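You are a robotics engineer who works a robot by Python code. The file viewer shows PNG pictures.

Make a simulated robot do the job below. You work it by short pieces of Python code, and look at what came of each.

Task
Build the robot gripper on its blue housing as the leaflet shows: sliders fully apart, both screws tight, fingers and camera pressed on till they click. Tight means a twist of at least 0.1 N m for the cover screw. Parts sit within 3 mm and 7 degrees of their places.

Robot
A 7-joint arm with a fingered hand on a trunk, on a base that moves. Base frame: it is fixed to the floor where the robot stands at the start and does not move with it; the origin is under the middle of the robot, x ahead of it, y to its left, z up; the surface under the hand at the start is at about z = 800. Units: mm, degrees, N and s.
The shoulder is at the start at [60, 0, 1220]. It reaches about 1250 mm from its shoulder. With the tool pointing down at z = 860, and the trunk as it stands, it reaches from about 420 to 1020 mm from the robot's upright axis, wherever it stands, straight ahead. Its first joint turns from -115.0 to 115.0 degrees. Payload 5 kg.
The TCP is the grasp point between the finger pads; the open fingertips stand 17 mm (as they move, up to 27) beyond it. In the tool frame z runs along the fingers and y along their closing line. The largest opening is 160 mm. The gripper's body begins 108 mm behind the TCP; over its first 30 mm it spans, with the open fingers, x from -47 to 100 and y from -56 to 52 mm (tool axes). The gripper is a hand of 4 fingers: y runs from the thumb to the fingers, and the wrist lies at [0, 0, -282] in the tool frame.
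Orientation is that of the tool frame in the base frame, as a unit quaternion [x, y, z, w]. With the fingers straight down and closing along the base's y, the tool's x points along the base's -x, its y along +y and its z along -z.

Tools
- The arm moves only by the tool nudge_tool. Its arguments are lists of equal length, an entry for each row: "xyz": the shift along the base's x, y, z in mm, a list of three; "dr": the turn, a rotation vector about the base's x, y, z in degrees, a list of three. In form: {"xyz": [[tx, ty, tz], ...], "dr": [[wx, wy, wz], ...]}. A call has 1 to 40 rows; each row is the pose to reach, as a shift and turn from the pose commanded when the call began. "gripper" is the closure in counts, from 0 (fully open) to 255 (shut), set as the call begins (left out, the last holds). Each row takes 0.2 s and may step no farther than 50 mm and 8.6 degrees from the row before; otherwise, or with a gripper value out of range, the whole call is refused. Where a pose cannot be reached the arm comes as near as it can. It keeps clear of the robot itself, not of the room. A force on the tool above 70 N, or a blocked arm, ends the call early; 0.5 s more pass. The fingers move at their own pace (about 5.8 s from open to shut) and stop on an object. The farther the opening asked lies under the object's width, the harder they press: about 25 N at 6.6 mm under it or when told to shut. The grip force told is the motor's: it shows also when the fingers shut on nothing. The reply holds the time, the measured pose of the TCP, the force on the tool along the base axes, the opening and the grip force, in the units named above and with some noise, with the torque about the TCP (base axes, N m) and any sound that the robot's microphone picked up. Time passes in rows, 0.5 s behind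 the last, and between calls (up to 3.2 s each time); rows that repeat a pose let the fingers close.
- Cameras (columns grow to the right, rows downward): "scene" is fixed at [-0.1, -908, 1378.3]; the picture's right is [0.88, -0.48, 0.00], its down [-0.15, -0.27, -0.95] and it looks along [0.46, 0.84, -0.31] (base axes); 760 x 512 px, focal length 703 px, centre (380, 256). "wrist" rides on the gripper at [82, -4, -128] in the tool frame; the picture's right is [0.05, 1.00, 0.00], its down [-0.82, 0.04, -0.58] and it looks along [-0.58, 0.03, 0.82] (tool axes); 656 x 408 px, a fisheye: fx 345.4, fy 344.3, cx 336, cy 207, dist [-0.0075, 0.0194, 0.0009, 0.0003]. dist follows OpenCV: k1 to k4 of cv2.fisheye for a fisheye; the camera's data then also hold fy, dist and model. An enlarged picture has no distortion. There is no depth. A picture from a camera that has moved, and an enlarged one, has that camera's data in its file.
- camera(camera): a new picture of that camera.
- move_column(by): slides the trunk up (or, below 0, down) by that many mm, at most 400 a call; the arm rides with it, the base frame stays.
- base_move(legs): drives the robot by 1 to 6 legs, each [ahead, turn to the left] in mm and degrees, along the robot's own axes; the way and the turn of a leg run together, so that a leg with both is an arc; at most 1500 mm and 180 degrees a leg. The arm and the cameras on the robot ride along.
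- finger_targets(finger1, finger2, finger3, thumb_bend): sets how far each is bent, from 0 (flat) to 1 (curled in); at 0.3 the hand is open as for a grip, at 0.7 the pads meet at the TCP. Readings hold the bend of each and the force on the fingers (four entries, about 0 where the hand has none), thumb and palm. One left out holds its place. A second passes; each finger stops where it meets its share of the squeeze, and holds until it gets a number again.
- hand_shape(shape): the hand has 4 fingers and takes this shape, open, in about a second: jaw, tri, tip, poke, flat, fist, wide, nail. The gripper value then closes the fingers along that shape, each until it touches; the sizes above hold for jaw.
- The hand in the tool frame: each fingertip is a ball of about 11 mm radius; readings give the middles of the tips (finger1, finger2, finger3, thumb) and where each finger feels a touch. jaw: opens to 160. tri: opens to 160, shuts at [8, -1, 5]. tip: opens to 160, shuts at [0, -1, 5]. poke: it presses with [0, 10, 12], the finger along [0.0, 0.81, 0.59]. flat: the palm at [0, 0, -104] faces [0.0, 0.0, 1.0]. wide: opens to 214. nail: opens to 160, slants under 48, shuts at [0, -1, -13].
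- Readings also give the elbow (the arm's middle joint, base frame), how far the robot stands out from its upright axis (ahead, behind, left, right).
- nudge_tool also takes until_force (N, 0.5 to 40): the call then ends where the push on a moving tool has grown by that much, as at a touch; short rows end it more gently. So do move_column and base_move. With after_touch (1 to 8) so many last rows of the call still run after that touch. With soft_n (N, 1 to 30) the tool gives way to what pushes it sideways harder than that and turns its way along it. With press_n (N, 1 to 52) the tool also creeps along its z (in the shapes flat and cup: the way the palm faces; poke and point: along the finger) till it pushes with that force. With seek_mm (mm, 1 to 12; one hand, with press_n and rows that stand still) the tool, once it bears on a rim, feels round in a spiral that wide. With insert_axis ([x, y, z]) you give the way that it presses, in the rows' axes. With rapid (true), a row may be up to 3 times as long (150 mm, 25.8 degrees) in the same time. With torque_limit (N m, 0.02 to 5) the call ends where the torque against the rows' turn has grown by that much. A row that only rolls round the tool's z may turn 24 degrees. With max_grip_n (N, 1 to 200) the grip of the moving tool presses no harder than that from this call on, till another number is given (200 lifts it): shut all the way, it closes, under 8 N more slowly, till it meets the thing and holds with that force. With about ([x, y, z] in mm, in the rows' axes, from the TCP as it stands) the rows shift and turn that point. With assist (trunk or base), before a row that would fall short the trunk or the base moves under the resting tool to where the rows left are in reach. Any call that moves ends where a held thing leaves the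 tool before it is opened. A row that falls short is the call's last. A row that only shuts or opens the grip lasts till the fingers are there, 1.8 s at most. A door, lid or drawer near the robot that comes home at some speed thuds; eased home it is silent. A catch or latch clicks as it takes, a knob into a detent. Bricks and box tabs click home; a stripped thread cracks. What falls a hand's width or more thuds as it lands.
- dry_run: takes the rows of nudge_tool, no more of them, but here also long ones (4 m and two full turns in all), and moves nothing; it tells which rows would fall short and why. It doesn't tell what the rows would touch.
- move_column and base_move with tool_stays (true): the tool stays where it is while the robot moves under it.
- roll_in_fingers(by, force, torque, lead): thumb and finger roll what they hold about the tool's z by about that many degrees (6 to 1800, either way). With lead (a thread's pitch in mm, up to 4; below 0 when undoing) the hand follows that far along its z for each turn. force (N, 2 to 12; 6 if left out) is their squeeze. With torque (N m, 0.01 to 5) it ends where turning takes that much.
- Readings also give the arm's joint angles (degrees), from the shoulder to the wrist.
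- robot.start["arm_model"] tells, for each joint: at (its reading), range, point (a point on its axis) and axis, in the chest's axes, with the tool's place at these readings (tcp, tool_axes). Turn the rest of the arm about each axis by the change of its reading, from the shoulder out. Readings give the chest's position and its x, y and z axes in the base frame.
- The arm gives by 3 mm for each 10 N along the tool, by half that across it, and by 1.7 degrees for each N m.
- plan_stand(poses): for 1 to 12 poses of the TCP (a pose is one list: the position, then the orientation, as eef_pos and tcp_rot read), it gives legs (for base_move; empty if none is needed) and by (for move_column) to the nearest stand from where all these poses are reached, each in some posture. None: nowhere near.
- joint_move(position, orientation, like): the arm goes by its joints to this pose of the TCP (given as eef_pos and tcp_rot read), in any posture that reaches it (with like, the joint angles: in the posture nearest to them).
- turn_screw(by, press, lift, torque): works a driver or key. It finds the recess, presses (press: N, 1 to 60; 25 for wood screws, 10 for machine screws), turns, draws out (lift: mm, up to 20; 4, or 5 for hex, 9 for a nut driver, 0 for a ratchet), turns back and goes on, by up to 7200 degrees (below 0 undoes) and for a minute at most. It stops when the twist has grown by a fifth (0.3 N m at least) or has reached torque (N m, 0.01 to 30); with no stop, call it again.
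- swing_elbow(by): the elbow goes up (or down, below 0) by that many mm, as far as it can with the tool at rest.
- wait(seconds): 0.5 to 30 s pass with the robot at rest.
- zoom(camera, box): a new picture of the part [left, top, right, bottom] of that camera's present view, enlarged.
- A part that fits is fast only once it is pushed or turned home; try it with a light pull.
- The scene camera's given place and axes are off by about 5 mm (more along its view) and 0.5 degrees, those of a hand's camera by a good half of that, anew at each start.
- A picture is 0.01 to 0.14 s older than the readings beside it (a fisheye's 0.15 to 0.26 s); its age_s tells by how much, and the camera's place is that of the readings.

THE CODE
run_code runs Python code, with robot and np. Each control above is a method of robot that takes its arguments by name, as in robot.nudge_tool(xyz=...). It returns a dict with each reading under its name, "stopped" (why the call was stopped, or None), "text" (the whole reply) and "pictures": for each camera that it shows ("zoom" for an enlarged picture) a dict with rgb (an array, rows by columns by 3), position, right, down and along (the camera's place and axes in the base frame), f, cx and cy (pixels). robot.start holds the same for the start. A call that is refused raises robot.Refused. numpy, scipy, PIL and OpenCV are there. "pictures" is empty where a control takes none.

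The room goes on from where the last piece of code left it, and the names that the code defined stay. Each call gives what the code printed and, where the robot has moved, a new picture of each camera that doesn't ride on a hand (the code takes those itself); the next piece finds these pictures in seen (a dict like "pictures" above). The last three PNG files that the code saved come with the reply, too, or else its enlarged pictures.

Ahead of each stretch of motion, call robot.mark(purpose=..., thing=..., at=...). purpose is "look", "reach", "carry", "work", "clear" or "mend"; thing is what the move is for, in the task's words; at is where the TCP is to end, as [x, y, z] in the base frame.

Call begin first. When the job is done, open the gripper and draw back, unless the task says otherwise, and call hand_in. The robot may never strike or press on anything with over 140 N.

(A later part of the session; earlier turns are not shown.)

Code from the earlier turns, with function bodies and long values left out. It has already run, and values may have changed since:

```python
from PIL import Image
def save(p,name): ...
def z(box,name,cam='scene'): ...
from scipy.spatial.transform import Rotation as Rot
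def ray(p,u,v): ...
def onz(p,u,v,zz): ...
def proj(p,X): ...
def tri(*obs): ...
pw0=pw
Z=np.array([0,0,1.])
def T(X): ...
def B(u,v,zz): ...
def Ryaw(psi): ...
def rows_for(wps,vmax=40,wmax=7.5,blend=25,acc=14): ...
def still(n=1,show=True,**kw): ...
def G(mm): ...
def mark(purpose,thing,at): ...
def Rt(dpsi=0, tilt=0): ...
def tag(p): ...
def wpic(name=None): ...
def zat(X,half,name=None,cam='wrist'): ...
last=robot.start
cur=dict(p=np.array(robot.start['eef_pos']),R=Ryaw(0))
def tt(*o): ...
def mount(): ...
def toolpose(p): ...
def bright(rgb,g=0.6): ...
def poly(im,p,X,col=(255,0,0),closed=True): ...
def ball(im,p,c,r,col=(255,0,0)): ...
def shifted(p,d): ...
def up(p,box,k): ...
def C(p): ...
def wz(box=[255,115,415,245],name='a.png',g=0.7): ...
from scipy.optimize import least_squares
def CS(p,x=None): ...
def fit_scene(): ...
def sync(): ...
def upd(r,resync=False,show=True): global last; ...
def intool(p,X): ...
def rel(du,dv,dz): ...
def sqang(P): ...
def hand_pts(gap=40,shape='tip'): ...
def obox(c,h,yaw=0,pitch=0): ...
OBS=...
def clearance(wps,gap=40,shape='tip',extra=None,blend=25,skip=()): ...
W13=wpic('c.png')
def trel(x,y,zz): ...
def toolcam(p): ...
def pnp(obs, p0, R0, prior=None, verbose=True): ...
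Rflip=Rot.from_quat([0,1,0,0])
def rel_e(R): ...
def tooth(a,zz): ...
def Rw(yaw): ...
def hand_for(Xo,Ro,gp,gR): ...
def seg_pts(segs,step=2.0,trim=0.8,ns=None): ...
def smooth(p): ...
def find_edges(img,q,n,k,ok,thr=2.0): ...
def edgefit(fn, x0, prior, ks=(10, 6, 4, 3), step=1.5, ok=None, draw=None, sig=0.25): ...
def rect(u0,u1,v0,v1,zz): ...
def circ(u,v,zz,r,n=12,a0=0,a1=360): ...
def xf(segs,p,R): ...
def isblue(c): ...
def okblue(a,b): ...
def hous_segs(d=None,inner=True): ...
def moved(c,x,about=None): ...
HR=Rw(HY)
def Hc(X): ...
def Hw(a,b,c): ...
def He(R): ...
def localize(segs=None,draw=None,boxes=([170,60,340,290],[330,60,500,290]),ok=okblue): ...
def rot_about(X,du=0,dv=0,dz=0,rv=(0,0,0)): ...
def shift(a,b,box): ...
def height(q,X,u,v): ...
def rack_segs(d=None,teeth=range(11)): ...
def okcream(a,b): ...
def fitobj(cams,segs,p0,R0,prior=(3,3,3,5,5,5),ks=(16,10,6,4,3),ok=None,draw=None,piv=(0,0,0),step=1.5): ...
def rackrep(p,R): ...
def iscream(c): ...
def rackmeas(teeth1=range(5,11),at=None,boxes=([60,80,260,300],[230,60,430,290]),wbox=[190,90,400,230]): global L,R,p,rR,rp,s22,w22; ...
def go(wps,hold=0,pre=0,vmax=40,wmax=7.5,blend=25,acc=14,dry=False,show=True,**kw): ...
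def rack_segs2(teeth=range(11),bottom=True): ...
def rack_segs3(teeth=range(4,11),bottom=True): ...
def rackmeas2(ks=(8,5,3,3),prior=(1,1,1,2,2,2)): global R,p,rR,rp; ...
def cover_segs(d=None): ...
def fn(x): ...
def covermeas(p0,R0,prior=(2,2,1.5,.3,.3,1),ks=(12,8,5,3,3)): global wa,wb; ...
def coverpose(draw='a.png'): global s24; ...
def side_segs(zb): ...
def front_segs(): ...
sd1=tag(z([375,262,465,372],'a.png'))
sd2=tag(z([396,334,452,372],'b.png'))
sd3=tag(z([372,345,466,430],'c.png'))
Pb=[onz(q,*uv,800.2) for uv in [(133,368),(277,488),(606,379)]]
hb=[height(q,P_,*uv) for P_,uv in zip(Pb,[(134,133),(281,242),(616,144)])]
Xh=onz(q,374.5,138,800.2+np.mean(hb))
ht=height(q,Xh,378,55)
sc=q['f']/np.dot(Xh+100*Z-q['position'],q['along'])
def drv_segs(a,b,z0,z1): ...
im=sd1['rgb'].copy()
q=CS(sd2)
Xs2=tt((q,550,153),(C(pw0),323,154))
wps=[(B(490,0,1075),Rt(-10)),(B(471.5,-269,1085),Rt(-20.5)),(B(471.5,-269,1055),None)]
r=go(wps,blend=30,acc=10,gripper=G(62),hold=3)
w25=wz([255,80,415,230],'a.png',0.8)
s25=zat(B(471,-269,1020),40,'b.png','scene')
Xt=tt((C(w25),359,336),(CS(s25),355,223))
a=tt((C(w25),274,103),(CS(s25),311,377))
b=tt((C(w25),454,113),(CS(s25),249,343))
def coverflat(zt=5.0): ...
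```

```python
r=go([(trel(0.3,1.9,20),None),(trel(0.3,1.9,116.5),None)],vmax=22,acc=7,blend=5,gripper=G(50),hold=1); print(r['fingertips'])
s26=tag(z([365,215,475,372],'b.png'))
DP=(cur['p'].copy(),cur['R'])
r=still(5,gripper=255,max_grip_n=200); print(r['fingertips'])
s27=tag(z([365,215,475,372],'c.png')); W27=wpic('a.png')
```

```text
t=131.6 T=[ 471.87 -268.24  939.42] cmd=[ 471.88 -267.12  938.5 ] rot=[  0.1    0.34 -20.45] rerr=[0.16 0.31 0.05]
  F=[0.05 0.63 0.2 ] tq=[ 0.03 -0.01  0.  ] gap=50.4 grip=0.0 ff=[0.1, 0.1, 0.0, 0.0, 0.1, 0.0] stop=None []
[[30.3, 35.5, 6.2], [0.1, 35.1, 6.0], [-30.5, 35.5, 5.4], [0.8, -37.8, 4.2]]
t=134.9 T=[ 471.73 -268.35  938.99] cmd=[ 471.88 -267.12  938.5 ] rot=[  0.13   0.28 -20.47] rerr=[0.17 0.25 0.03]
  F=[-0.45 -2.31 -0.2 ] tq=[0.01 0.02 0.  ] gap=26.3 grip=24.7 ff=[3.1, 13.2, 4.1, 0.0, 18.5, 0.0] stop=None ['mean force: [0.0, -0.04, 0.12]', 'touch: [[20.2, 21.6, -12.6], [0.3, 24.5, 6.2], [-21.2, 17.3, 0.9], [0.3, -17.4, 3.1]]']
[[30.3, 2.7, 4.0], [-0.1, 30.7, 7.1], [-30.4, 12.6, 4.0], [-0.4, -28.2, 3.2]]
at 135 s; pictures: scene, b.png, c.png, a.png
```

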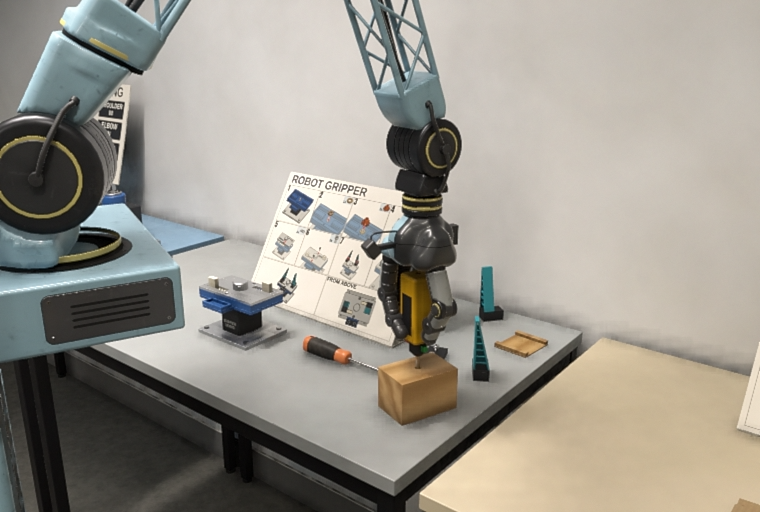

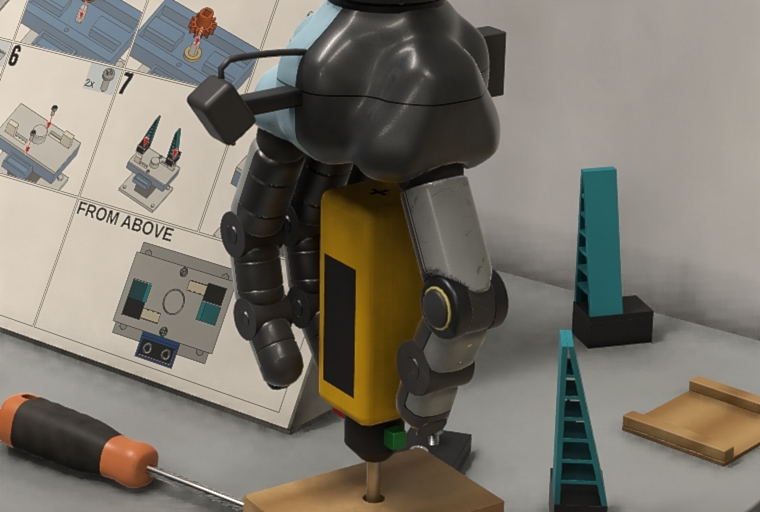

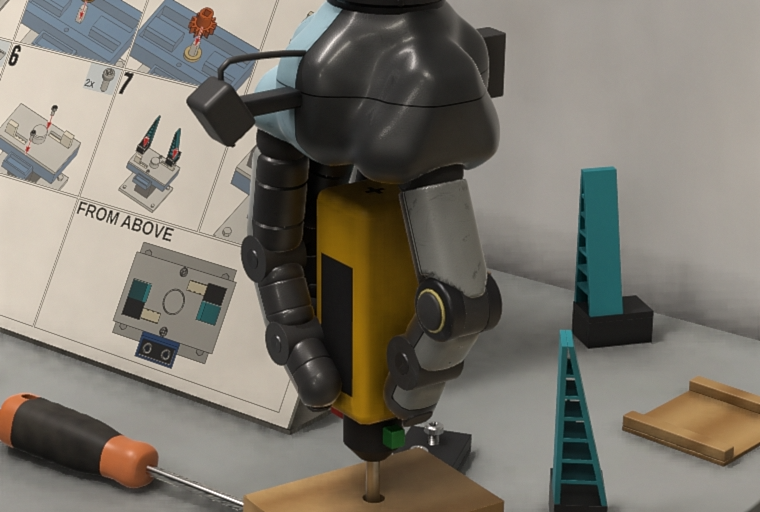

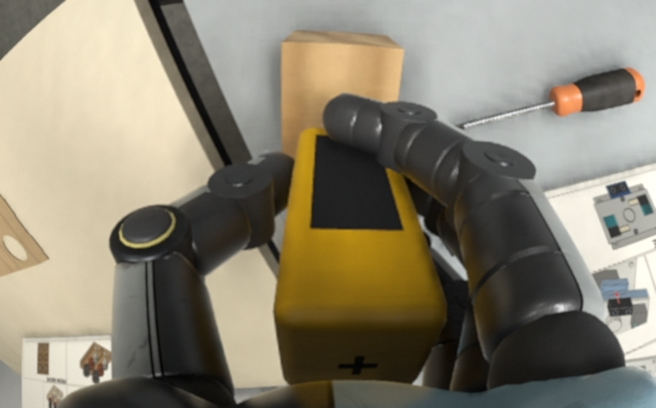

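```python
print(last['bend'])
mark('carry','electric screwdriver',B(615.6,-201,950))
r=go([(rel(0,0,78),None)],vmax=14,acc=4,hold=3); print(r['fingertips'])
s28=tag(z([375,215,475,372],'c.png')); w28=wz([255,70,445,400],'a.png',0.7)
s29=zat(B(471,-269,900),18,'b.png','scene')
```

```text
[0.73, 0.6, 0.69, 0.61]
t=137.4 T=[ 470.98 -268.67 1016.44] cmd=[ 471.88 -267.12 1016.5 ] rot=[  0.04   0.19 -20.43] rerr=[0.07 0.18 0.07]
  F=[ 0.13  0.05 -4.5 ] tq=[ 0.03 -0.    0.  ] gap=25.5 grip=24.8 ff=[3.0, 14.4, 4.2, 0.1, 18.1, 0.1] stop=None ['mean force: [-0.09, 0.03, -3.21]', 'touch: [[21.5, 21.9, -10.8], [0.0, 24.3, 7.3], [-21.0, 16.6, 1.8], [0.0, -18.3, 3.5]]']
[[30.3, 3.0, 4.7], [-0.6, 31.9, 7.2], [-30.1, 14.6, 3.6], [0.3, -26.9, 2.7]]
at 137 s; pictures: scene, c.png, a.png, b.png
```

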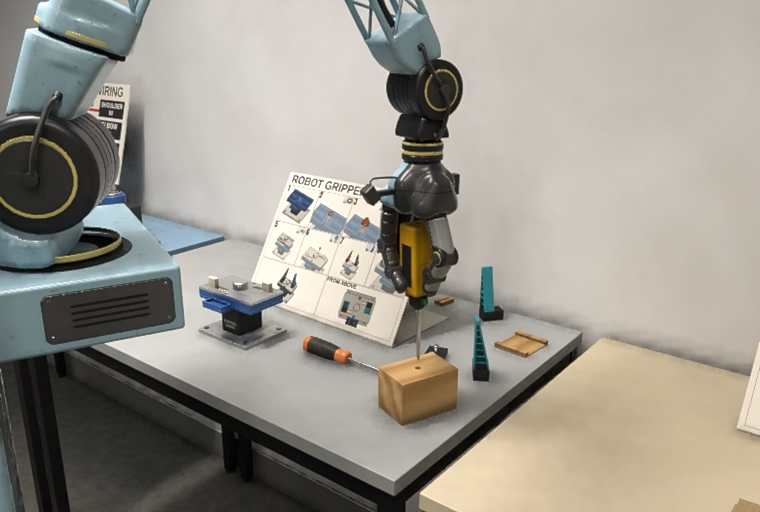

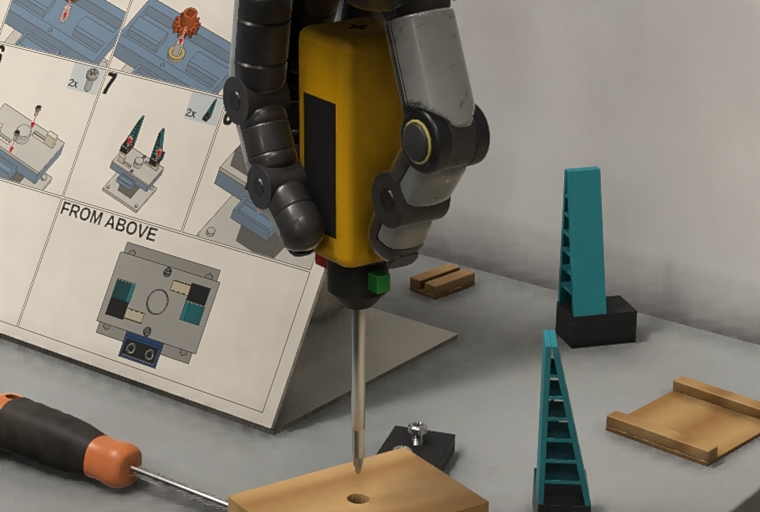

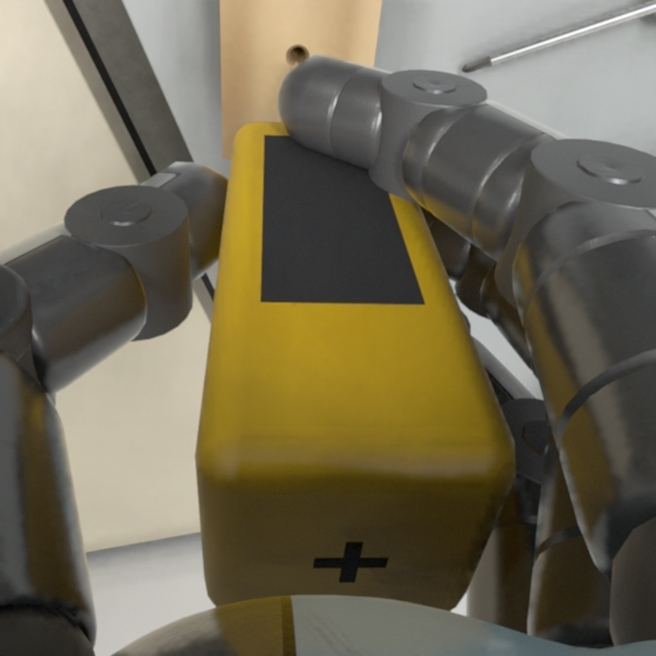

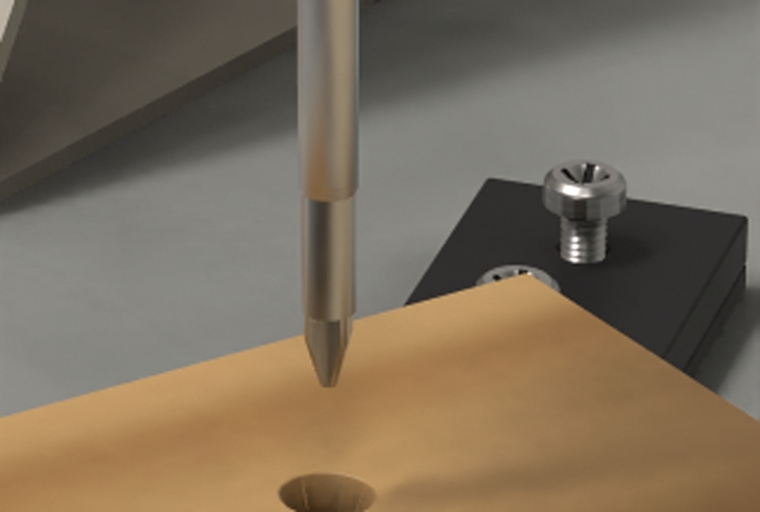

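```python
q=CS(sd1); 
def onplane(c,u,v,P0,n):
    o,d=ray(c,u,v); return o+d*np.dot(P0-o,n)/np.dot(d,n)
nx=Rw(-20.4).apply([1,0,0]); print([T(onplane(q,*uv,Xh-20.3*nx,nx)) for uv in [(345,167),(301,143),(343,350),(299,322)]])
DM=dict(tl=(-20.3,-13,190.8),tr=(-20.3,13,190.8),bl=(-20.3,-13,125.5),cross=(0,0,221),tip=(0,0,0))
def drvfit(wobs,sobs,tie=(),verbose=True):
    w=wobs[0]; tp,tR=toolpose(w); tc=toolcam(w)
    def res(x):
        Rd=Rot.from_rotvec(np.radians(x[3:6]))*Rflip; pd=np.array([0,0,134.])+x[:3]
        Rh=Rot.from_rotvec(np.radians(B(*x[9:12])))*tR; phh=tp+B(*x[6:9]); o=[]
        def mp_(k): return np.array(DM[k])+(np.array([0,0,x[12]]) if k!='tip' else 0)+(np.array([0,0,x[13]]) if k=='bl' else 0)
        for k,uv in wobs[1].items(): o+=list((proj(tc,pd+Rd.apply(mp_(k)))-uv)/1.2)
        for s,dd in sobs:
            for k,uv in dd.items(): o+=list((proj(CS(s),phh+Rh.apply(pd+Rd.apply(mp_(k))))-uv)/1.2)
        for X,uv in tie: o+=list((proj(moved(C(w),x[6:12],tp),X)-uv)/2)
        return np.r_[o,(x[6:9]-T(cur['p']-tp)*.6)/1.2,x[9:12]/0.15,x[12]/1.5,x[13]/1]
    r=least_squares(res,np.zeros(14)); x=r.x; sd=np.sqrt(np.diag(np.linalg.inv(r.jac.T@r.jac)))
    Rd=Rot.from_rotvec(np.radians(x[3:6]))*Rflip; pd=np.array([0,0,134.])+x[:3]; Rh=Rot.from_rotvec(np.radians(B(*x[9:12])))*tR
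    tipw=tp+B(*x[6:9])+Rh.apply(pd)
    print('rms',np.sqrt(np.mean(r.fun**2)).round(2),'tip in hand',pd,'sd',sd[:6],'rot',rel_e(Rd),'e',x[6:],'\n tip world',T(tipw),'axis',T((Rh*Rd).apply(Z))*57.3)
    return pd,Rd,tipw
dp,dR,tipw=drvfit((w28,dict(tl=(261,301),tr=(425,305),bl=(265,136),cross=(351,562))),[(s28,dict(tl=(335,104),tr=(303,92),bl=(335,238),cross=(358,27))),(s29,dict(tip=(329,387)))],[(Xh,(297,55))])
```

```text
[array([ 449.25, -272.05,  995.46]), array([ 458.18, -248.05,  995.33]), array([ 448.95, -272.86,  931.69]), array([ 458.04, -248.41,  931.71])]
rms 0.54 tip in hand [ -1.12  -0.88 133.91] sd [0.67 0.79 0.62 0.22 0.21 0.49] rot [-0.62 -0.45 -2.1 ] e [ 0.7   0.08  0.51 -0.03  0.01 -0.02  0.09  1.33] 
 tip world [ 471.96 -269.7   883.03] axis [ 0.51  2.08 57.26]
at 137 s; pictures: none, as the robot has not moved
```

```python
SCR2=B(647.3,-190.1,820.9); SCR1=B(615.5,-200.9,820.9)
def drv_pose(tip,yaw,k=0.75):
    Rd=Rot.from_rotvec(k*(dR*Rflip.inv()).as_rotvec()*[1,1,0])*Rflip
    return hand_for(tip,Rw(yaw),dp,Rd)
hp,hR=drv_pose(SCR2+7*Z,-15)
mark('reach','screw',hp)
wps=[(rel(0,0,12),None),(hp+B(-35,-12,72),hR),(hp+30*Z,None),(hp,None)]
BIT=[[dp[0],dp[1],zz,3] for zz in (60,80,100,120,131)]
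clearance(wps,gap=36,shape='jaw',extra=BIT,blend=25,skip=('drv',))
r=go(wps,vmax=28,acc=7,blend=25,hold=3); print(r['fingertips'])
w30=wz([255,40,445,400],'a.png',0.7); w31=wz([280,30,390,120],'b.png',0.7)
s30=zat(SCR2+150*Z,62,None,'scene'); s31=zat(SCR2+5*Z,10,None,'scene'); Image.fromarray(np.hstack([s30['rgb'],s31['rgb']])).save('c.png')
```

```text
clr screws (np.float64(5.8), [646.0, -193.0, 962.0], [-1.0, -1.0, 131.0])
  clr blk (np.float64(16.4), [474.0, -266.0, 1020.0], [-1.0, -1.0, 131.0])
  clr table (np.float64(27.8), [646.0, -193.0, 962.0], [-1.0, -1.0, 131.0])
  clr leaf (np.float64(43.5), [646.0, -193.0, 962.0], [-30.0, 54.0, -50.0])
  clr f1 (np.float64(50.9), [646.0, -193.0, 962.0], [0.0, -31.0, 4.0])
t=140.5 T=[ 645.41 -194.99  962.7 ] cmd=[ 646.27 -192.72  961.79] rot=[  1.66   0.19 -14.91] rerr=[0.05 0.05 0.09]
  F=[ 0.24 -0.21 -3.4 ] tq=[ 0.02 -0.04 -0.02] gap=24.7 grip=25.0 ff=[2.6, 15.8, 4.1, 0.0, 18.3, 0.1] stop=None ['mean force: [0.02, -0.19, -3.62]', 'touch: [[20.0, 21.6, -11.1], [0.4, 23.5, 5.8], [-20.8, 17.5, 1.9], [-0.7, -18.0, 2.3]]']
[[30.5, 4.1, 5.7], [-0.6, 31.9, 7.2], [-30.3, 14.6, 4.6], [0.3, -26.9, 2.7]]
at 141 s; pictures: scene, a.png, b.png, c.png
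```

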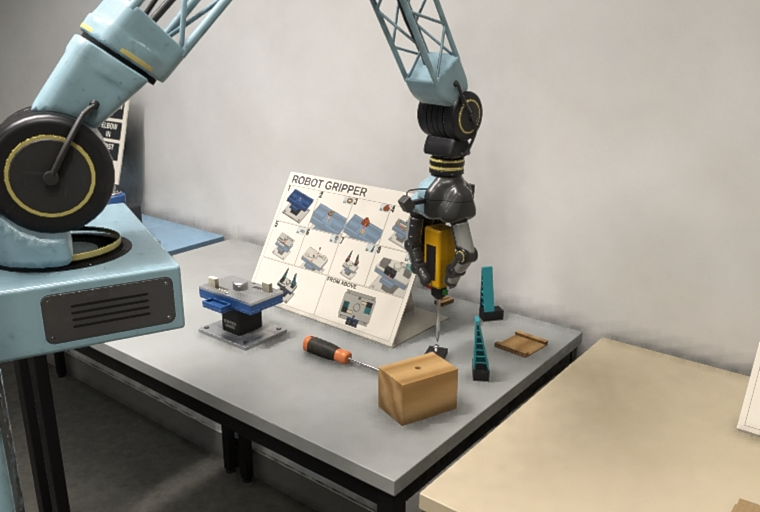

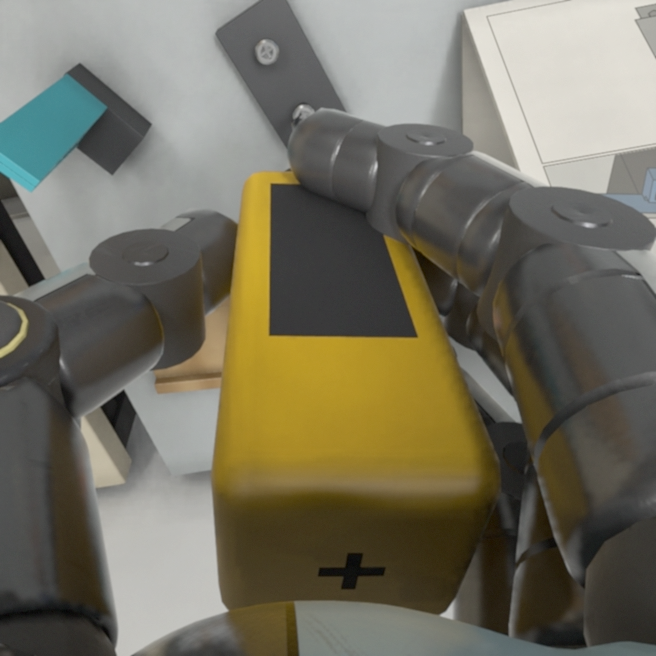

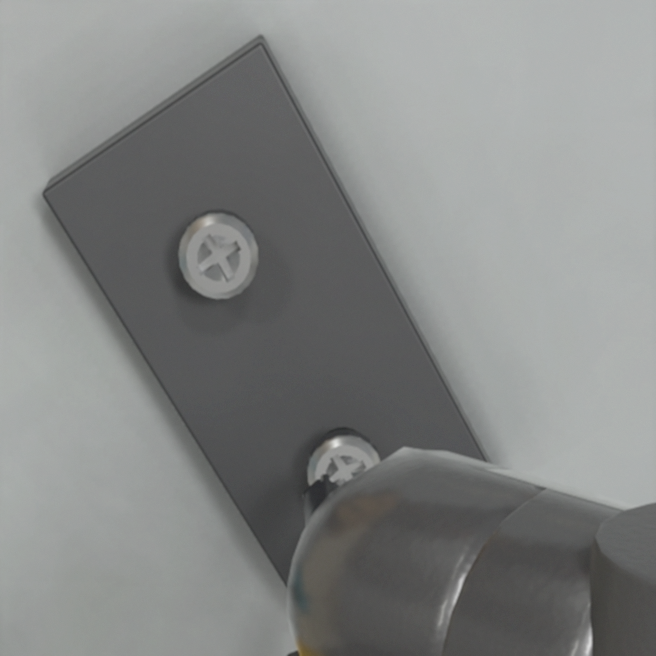

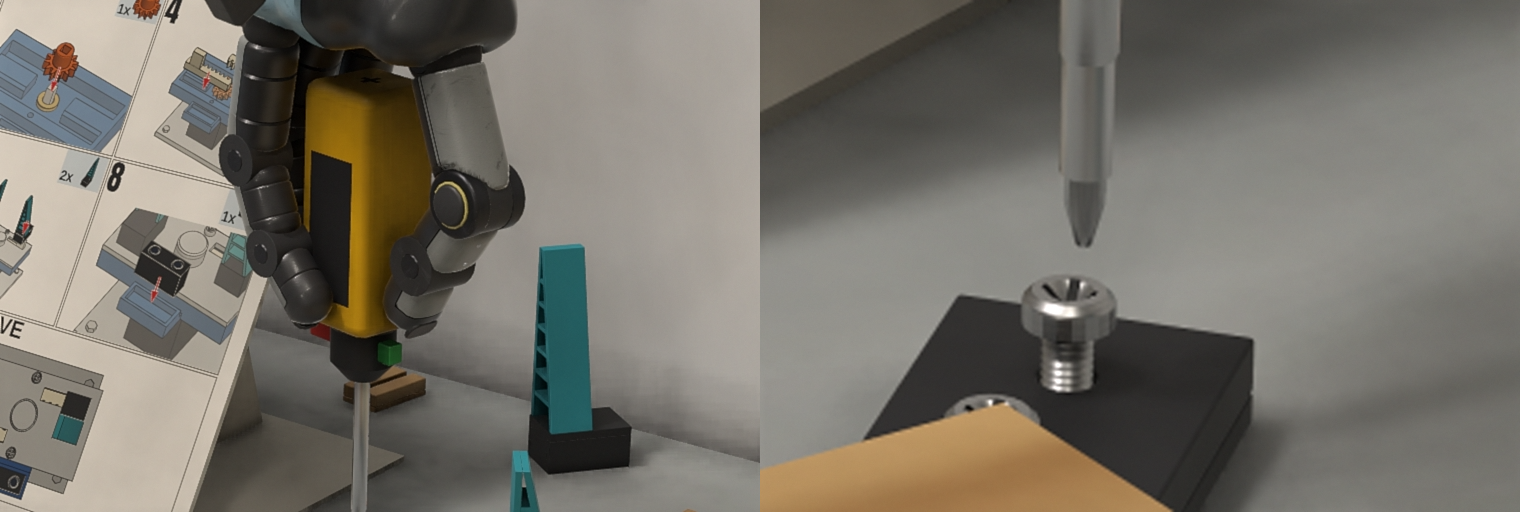

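```python
a=tt((C(w31),344,468),(CS(s31),310,289)); b=tt((C(w31),320,484),(CS(s31),324,246)); print(T(a-b),intool(w31,b))
print('scr1-scr2',T(onz(C(w31),218,257,a[2])-onz(C(w31),344,468,a[2])))
DM['bl']=(-20.3,-13,126.9)
drvfit((w30,dict(tl=(270,335),tr=(417,338),bl=(271,184),cross=(352,571),tip=tuple(proj(w30,ray(w31,320,484)[0]+100*ray(w31,320,484)[1])))),[(s30,dict(tl=(351,163),tr=(311,151),bl=(349,307),cross=(371,79))),(s31,dict(tip=(324,246)))],[(SCR1,(266,52))]);
```

```text
[ 646.71 -189.81  821.62] [0.32, 0.32]
[ 645.74 -192.89  828.43] [0.32, 0.32]
[ 0.96  3.09 -6.81] [ -0.72  -1.67 134.28]
scr1-scr2 [-31.26 -10.9    0.  ]
rms 0.54 tip in hand [ -0.55  -1.62 133.88] sd [0.48 0.45 0.54 0.13 0.16 0.45] rot [-0.59 -0.16 -2.45] e [ 0.41  0.26 -0.58  0.02  0.05  0.01 -0.22 -0.01] 
 tip world [ 645.88 -192.49  828.26] axis [ 0.5   0.72 57.29]
at 141 s; pictures: none, as the robot has not moved
```

```python
dp=np.array([-0.65,-1.65,134.1]); dR=Rflip*Rot.from_euler('zyx',[-0.6,-0.2,-2.45],degrees=True)
r=go([(rel(0.9,3.1,-1.5),None)],hold=3)
w31=wz([280,30,390,120],'b.png',0.7); s31=zat(SCR2+5*Z,10,'c.png','scene')
```

```text
t=141.4 T=[ 646.18 -192.25  962.45] cmd=[ 647.17 -189.62  960.29] rot=[  1.58   0.09 -14.82] rerr=[-0.04 -0.04  0.18]
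  F=[ 0.18 -0.08 -3.3 ] tq=[-0.04  0.02 -0.01] gap=25.0 grip=25.4 ff=[2.2, 15.7, 4.1, 0.0, 18.2, 0.0] stop=None ['mean force: [-0.32, -0.34, -3.37]', 'touch: [[19.6, 22.0, -9.9], [-0.2, 24.3, 5.9], [-21.5, 18.0, 2.4], [-0.9, -18.9, 2.5]]']
at 141 s; pictures: scene, b.png, c.png
```

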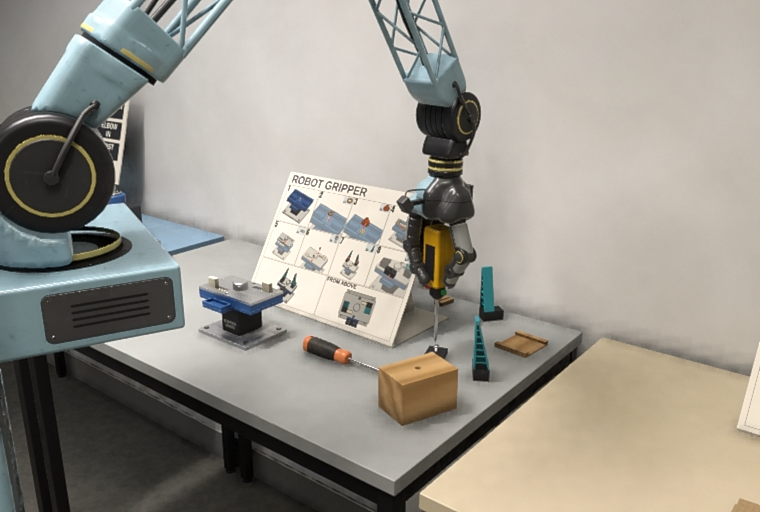

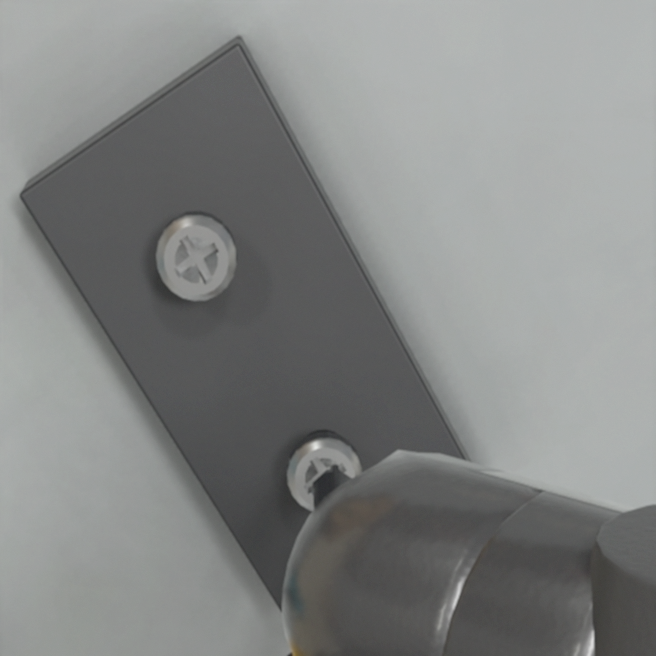

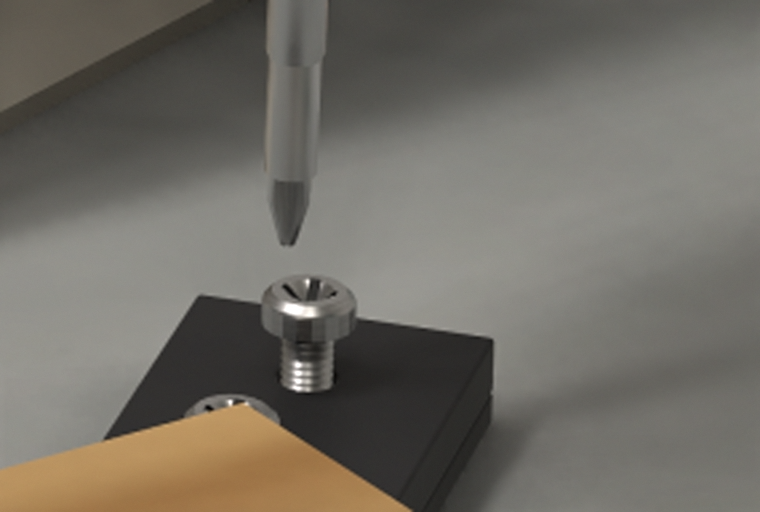

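```python
a=tt((C(w31),324,476),(CS(s31),310,289)); b=tt((C(w31),333,470),(CS(s31),288,244)); print(T(a-b),intool(w31,b))
w32=wz([255,40,445,400],'a.png',0.7); print(last['fingertips'])
print(shift(w30,w32,(310,545,395,595)),shift(w30,w32,(250,315,300,355)),shift(w30,w32,(395,315,430,355)),shift(w30,w32,(245,165,290,205)))
wz([315,90,355,120],'b.png',0.7);
```

```text
[ 647.74 -189.86  821.38] [0.3, 0.3]
[ 645.39 -188.19  827.45] [0.31, 0.31]
[ 2.35 -1.67 -6.07] [  1.12   0.08 135.05]
[[29.5, 3.6, 5.4], [-0.5, 31.4, 5.1], [-30.3, 14.6, 4.6], [0.3, -26.9, 2.7]]
(array([-5.59,  5.17], dtype=float32), 0.9787819981575012) (array([-2.83,  4.5 ], dtype=float32), 0.9956220984458923) (array([-2.62,  5.05], dtype=float32), 0.9955289363861084) (array([0.06, 0.32], dtype=float32), 0.9953746199607849)
at 141 s; pictures: a.png, b.png
```

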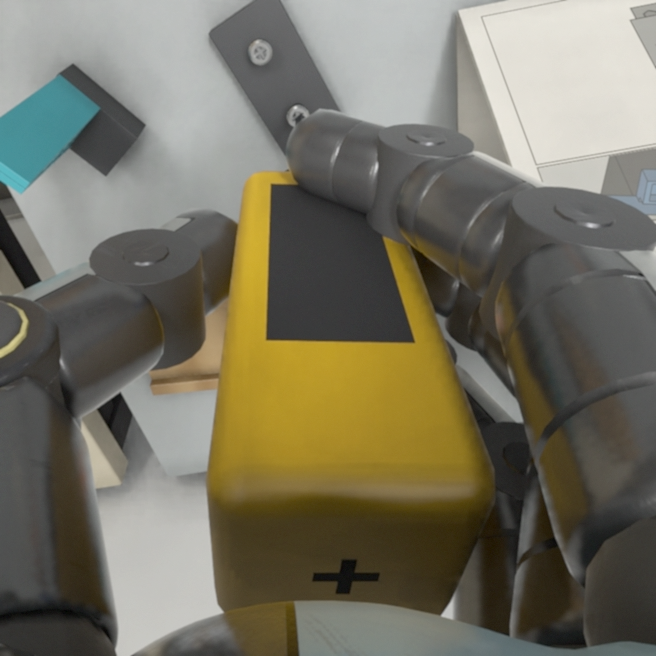

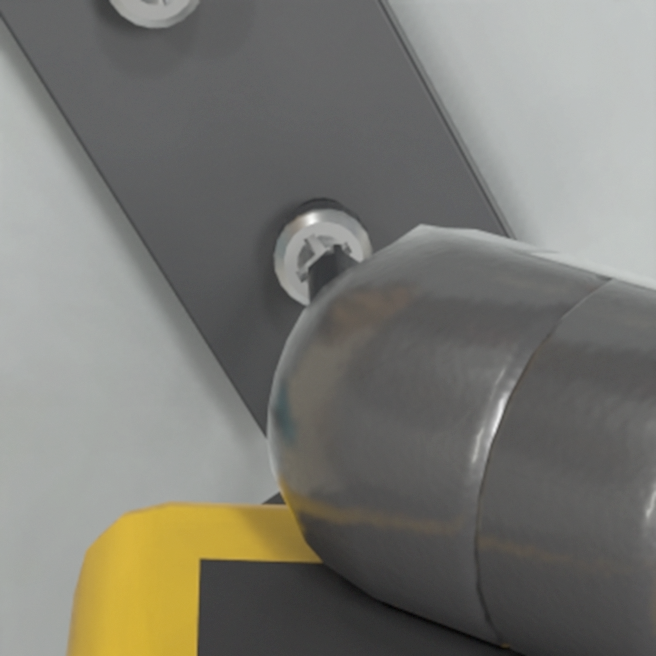

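```python
r=go([(rel(2.0,-1.3,-1.2),None)],vmax=1.5,acc=1,hold=4); print(r['fingertips'])
w33=wz([255,40,445,400],'a.png',0.7)
print(shift(w30,w33,(310,545,395,595)),shift(w30,w33,(250,315,300,355)),shift(w30,w33,(245,165,290,205)))
w31=wz([315,90,355,120],'b.png',0.7); s31=zat(SCR2+5*Z,10,'c.png','scene')
```

```text
t=143.1 T=[ 648.06 -192.35  959.93] cmd=[ 649.17 -190.92  959.09] rot=[  1.66   0.1  -14.91] rerr=[ 0.04 -0.04  0.09]
  F=[ 0.55 -1.   -3.2 ] tq=[-0.02  0.01 -0.02] gap=25.2 grip=25.0 ff=[2.2, 15.9, 4.2, 0.0, 18.2, 0.1] stop=None ['mean force: [-0.03, -0.04, -3.19]', 'touch: [[19.5, 22.3, -10.7], [-0.8, 23.6, 6.1], [-22.2, 18.1, 2.0], [-0.3, -18.7, 2.7]]']
[[29.5, 3.6, 5.4], [-0.5, 31.4, 5.1], [-30.3, 14.6, 4.6], [0.3, -26.9, 2.7]]
(array([-5.6,  5.2], dtype=float32), 0.978148877620697) (array([-2.83,  4.56], dtype=float32), 0.9962276220321655) (array([0.05, 0.32], dtype=float32), 0.9952516555786133)
at 143 s; pictures: scene, a.png, b.png, c.png
```

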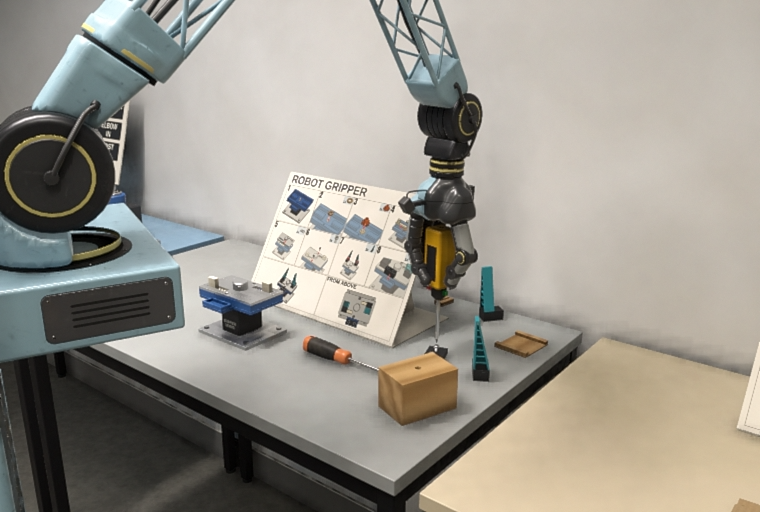

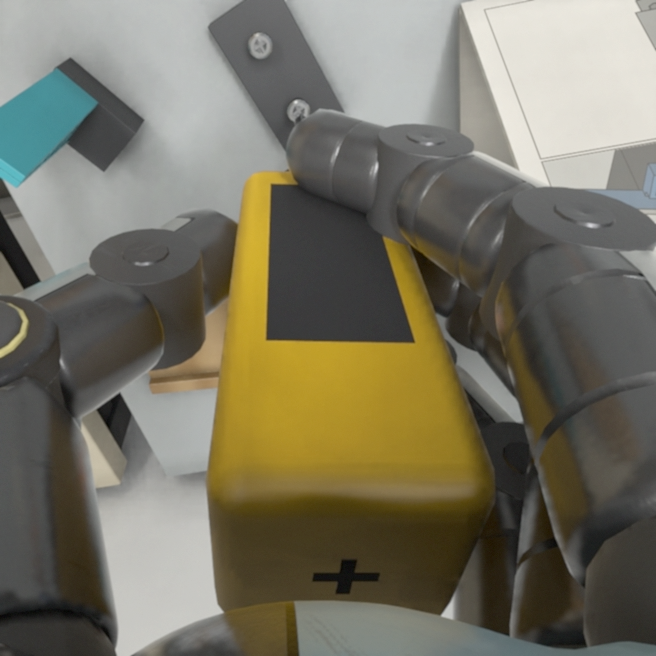

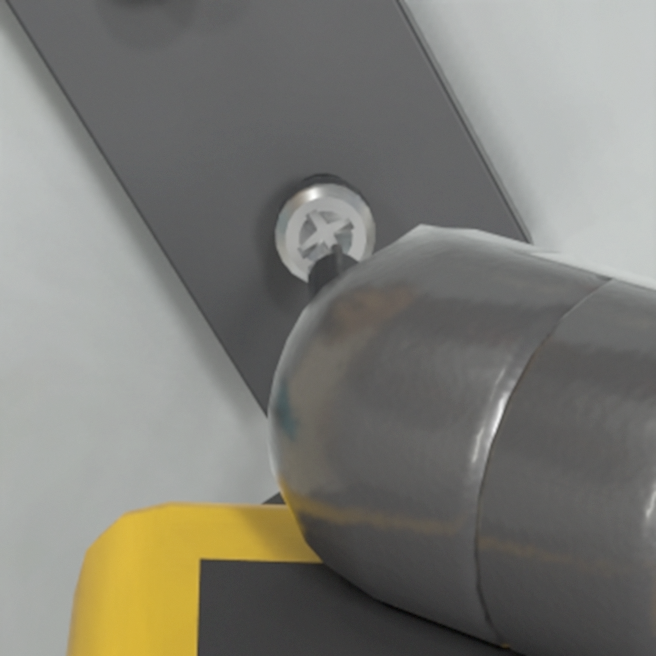

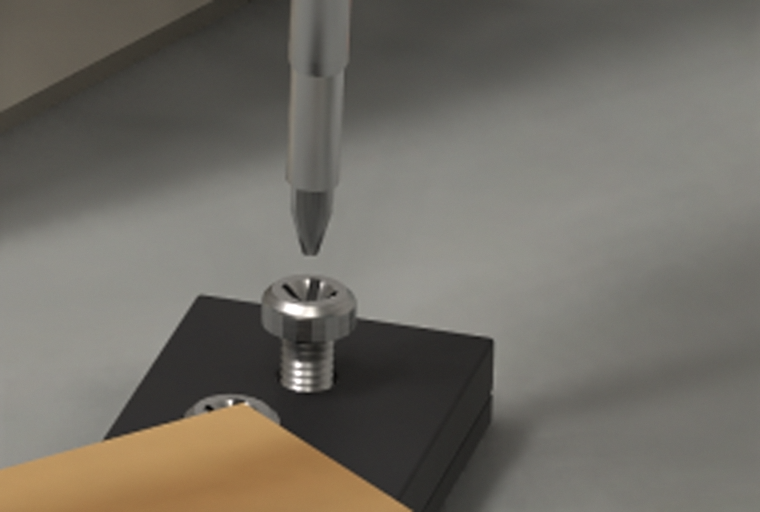

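```python
mark('work','screw',cur['p']+12*Z)
P_scr2=(cur['p'].copy(),cur['R'])
try:
    r=upd(robot.turn_screw(by=360,press=5,lift=20),resync=True)
except robot.Refused as e: print('refused',e)
w33=wz([255,40,445,400],'a.png',0.7)
w31=wz([305,80,365,130],'b.png',0.7); s31=zat(SCR2+12*Z,14,'c.png','scene')
```

```text
t=236.8 T=[ 646.32 -199.7   952.49] cmd=[ 646.32 -199.7   952.49] rot=[  3.15   0.03 -81.03] rerr=[0. 0. 0.]
  F=[-0.18 -0.68 -3.9 ] tq=[-0.05  0.06  0.02] gap=26.8 grip=24.4 ff=[3.5, 12.8, 5.6, 0.0, 17.7, 0.0] stop=the bit has found no recess ['touch: [[19.5, 22.6, -14.0], [0.6, 25.1, 6.8], [-21.6, 17.9, -1.6], [-0.2, -16.5, 2.7]]', 'turned: 0.0', 'stopped: the bit has found no recess']
at 237 s; pictures: scene, a.png, b.png, c.png
```

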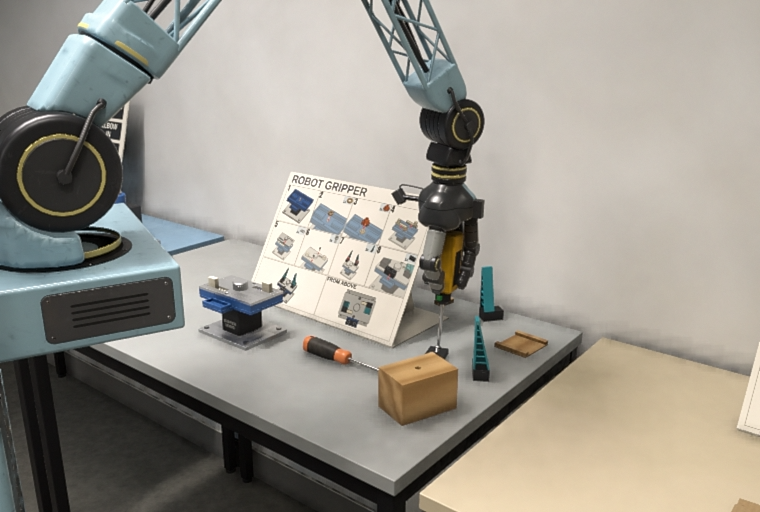

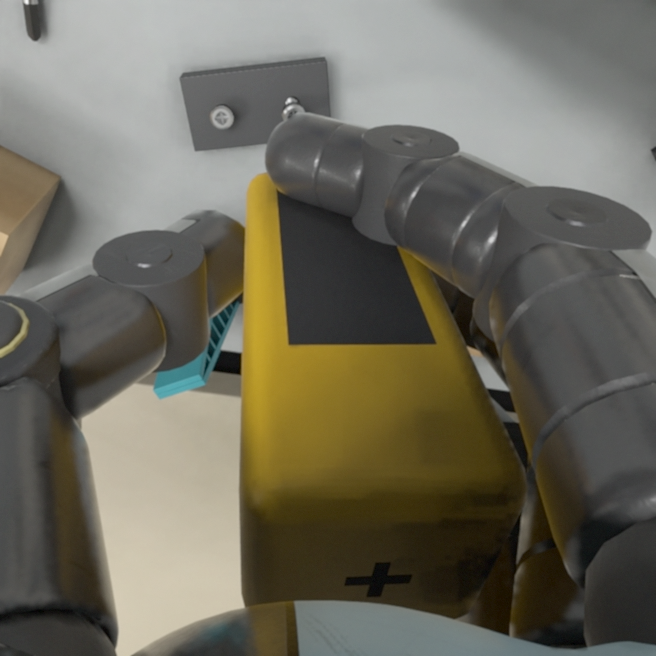

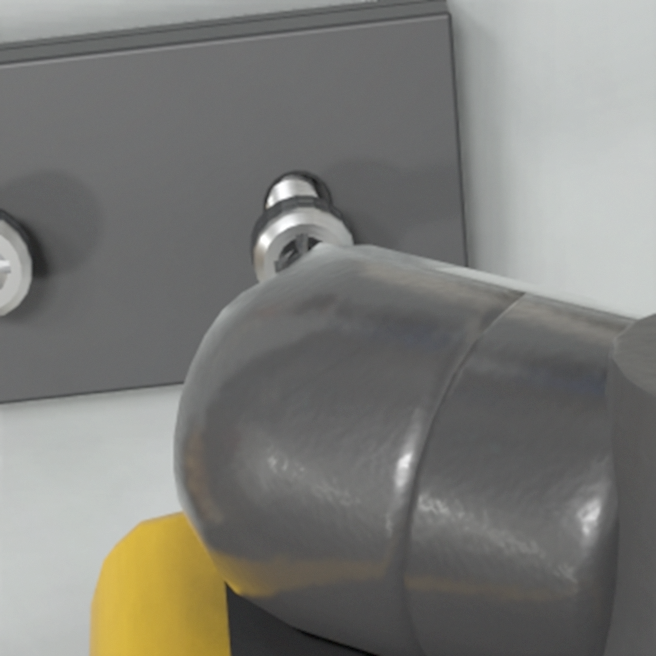

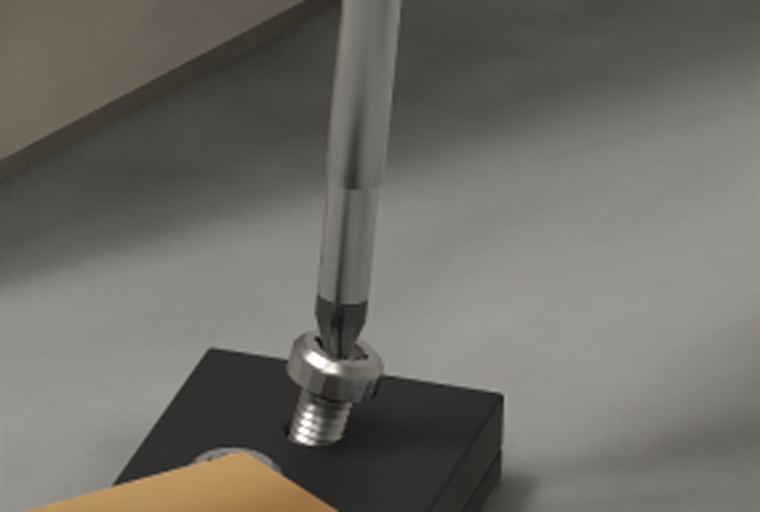

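```python
print(last['text'])
s30=zat(SCR2+150*Z,62,'a.png','scene'); s32=zat(SCR2+0*Z,6,'c.png','scene'); Image.fromarray(bright(s32['rgb'],0.7)).save('c.png')
W33=wpic('b.png')
```

```text
time: 236.8
eef_pos: [673.9, 72.2, 952.6]
tcp_rot: [0.483, 0.875, 0.025, -0.006]
wrist_force: [0.1, -0.7, -3.9]
torque: [-0.07, 0.03, 0.02]
finger_gap: 26.8
grasp_force: 24.4
shape: jaw
bend: [0.74, 0.58, 0.7, 0.62]
finger forces: [3.5, 12.8, 5.6, 0.0, 17.7, 0.0]
fingertips: [[29.6, -1.3, 1.6], [-0.5, 33.4, 7.8], [-30.5, 12.3, 3.1], [-0.6, -26.8, 2.4]]
touch: [[19.5, 22.6, -14.0], [0.6, 25.1, 6.8], [-21.6, 17.9, -1.6], [-0.2, -16.5, 2.7]]
joint angles: [-5.4, 36.0, 0.0, 111.4, 5.0, 31.6, -31.0]
elbow: [386.0, 30.4, 1600.6]
trunk travel left (down, up): [-576.0, 414.0]
robot x, y, heading: [2.6, 3.6, -0.1]
stands out: [754.0, 310.0, 350.0, 350.0]
chest position: [0.5, 0.4, 1220.3]
chest axes: [[1.0, 0.0, -0.0002], [0.0, 1.0, -0.0001], [0.0002, 0.0001, 1.0]]
turned: 0.0
stopped: the bit has found no recess
at 237 s; pictures: a.png, c.png, b.png
```

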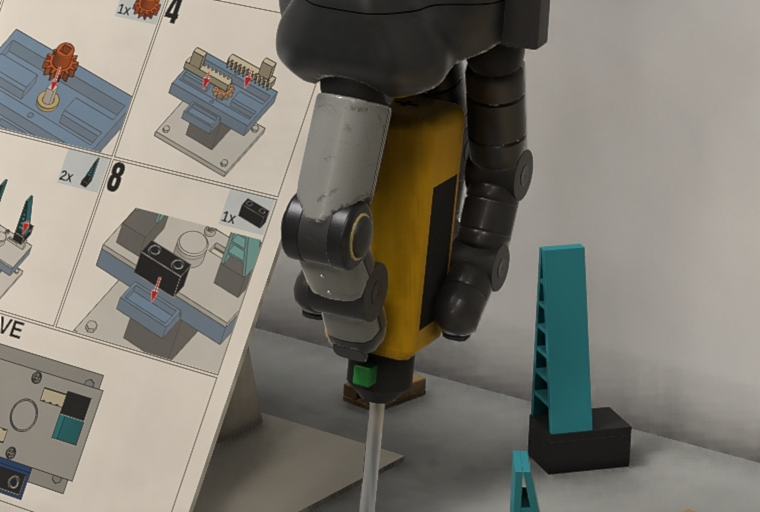

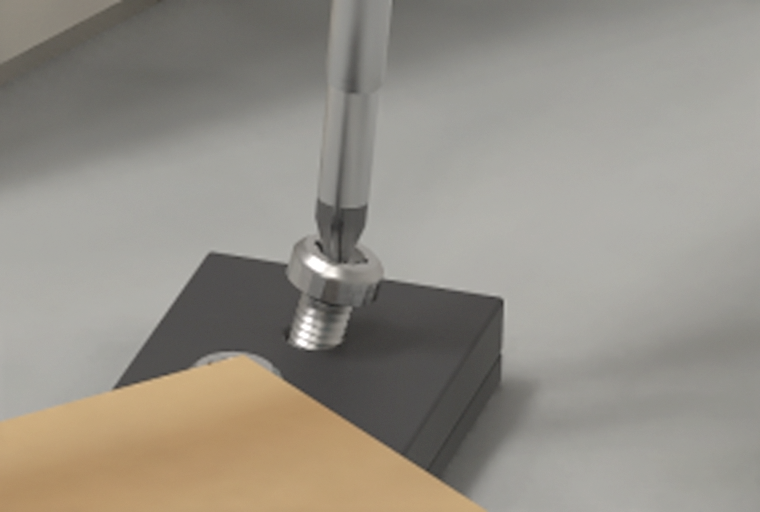

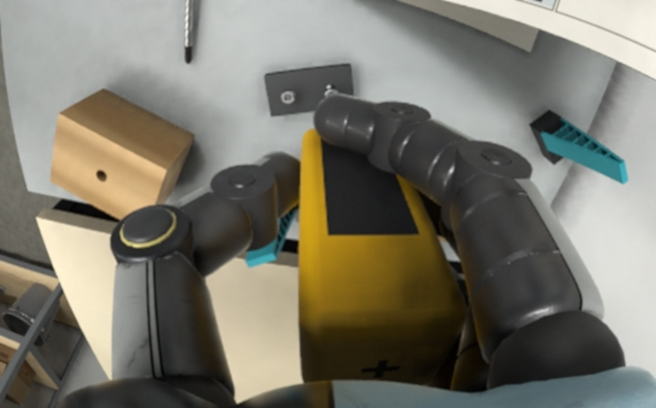

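```python
q=CS(s29); Xt0=B(471.96,-269.7,883.03); hf=height(q,Xt0,329,316); hs2=height(q,Xt0,329,191); print(hf,hs2)
DM.update(btl=(20.3,-13,190.8),btr=(20.3,13,190.8),bbl=(20.3,-13,126.9),fl=(0,0,hf),st=(0,0,hs2))
dp,dR,tipw=drvfit((w33,dict(tl=(289,344),tr=(436,344),cross=(378,579))),[(s30,dict(btl=(434,183),btr=(456,174),bbl=(420,331))),(s32,dict(fl=(341,201),st=(355,85)))],[(SCR1+B(0.4,0,0),(222,117))])
tt((C(w31),301,253),(CS(s32),340,255))
tt((C(w31),297,200),(CS(s32),315,338))
```

```text
8.700000000000045 24.0
rms 1.18 tip in hand [  2.19  -5.24 133.33] sd [0.62 0.94 1.53 0.25 0.18 0.58] rot [-0.63  0.96 -4.5 ] e [ 1.56 -0.8  -0.28  0.07  0.06  0.03 -0.    0.  ] 
 tip world [ 646.56 -193.83  818.93] axis [ 2.79 -2.53 57.18]
[ 647.01 -193.73  820.85] [0.36, 0.36]
[ 646.35 -191.08  809.79] [0.37, 0.37]
at 237 s; pictures: none, as the robot has not moved
```

```python
mark('mend','screw',cur['p']+B(-6,9,0))
r=go([rot_about(tipw+(cur['p']-toolpose(w33)[0]),0.4,3.4,0,(-2.5,-2.8,0))],vmax=2.5,wmax=1,acc=1,hold=3); print(r['fingertips'])
w34=wz([255,40,445,400],'a.png',0.7)
print(shift(w33,w34,(335,555,420,600)),shift(w33,w34,(270,325,310,365)))
w31=wz([305,80,365,130],'b.png',0.7); s32=zat(SCR2+0*Z,6,'c.png','scene'); Image.fromarray(bright(s32['rgb'],0.7)).save('c.png')
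```

```text
t=239.0 T=[ 640.28 -191.39  953.12] cmd=[ 640.19 -190.47  952.45] rot=[  3.21  -3.83 -80.89] rerr=[0.24 0.07 0.03]
  F=[-0.34  0.47 -3.8 ] tq=[ 0.    0.01 -0.01] gap=26.8 grip=24.7 ff=[3.7, 12.5, 5.7, 0.1, 17.8, 0.0] stop=None ['mean force: [-0.33, 0.37, -3.22]', 'touch: [[19.9, 23.6, -14.2], [0.0, 26.3, 7.4], [-22.5, 17.4, -1.3], [-0.1, -16.0, 2.9]]']
[[29.6, -1.3, 1.6], [-0.5, 33.4, 7.8], [-30.5, 12.3, 3.1], [-0.6, -26.8, 2.4]]
(array([-0.11, -0.17], dtype=float32), 0.9799018502235413) (array([-0.01, -0.31], dtype=float32), 0.996372401714325)
at 239 s; pictures: scene, a.png, b.png, c.png
```

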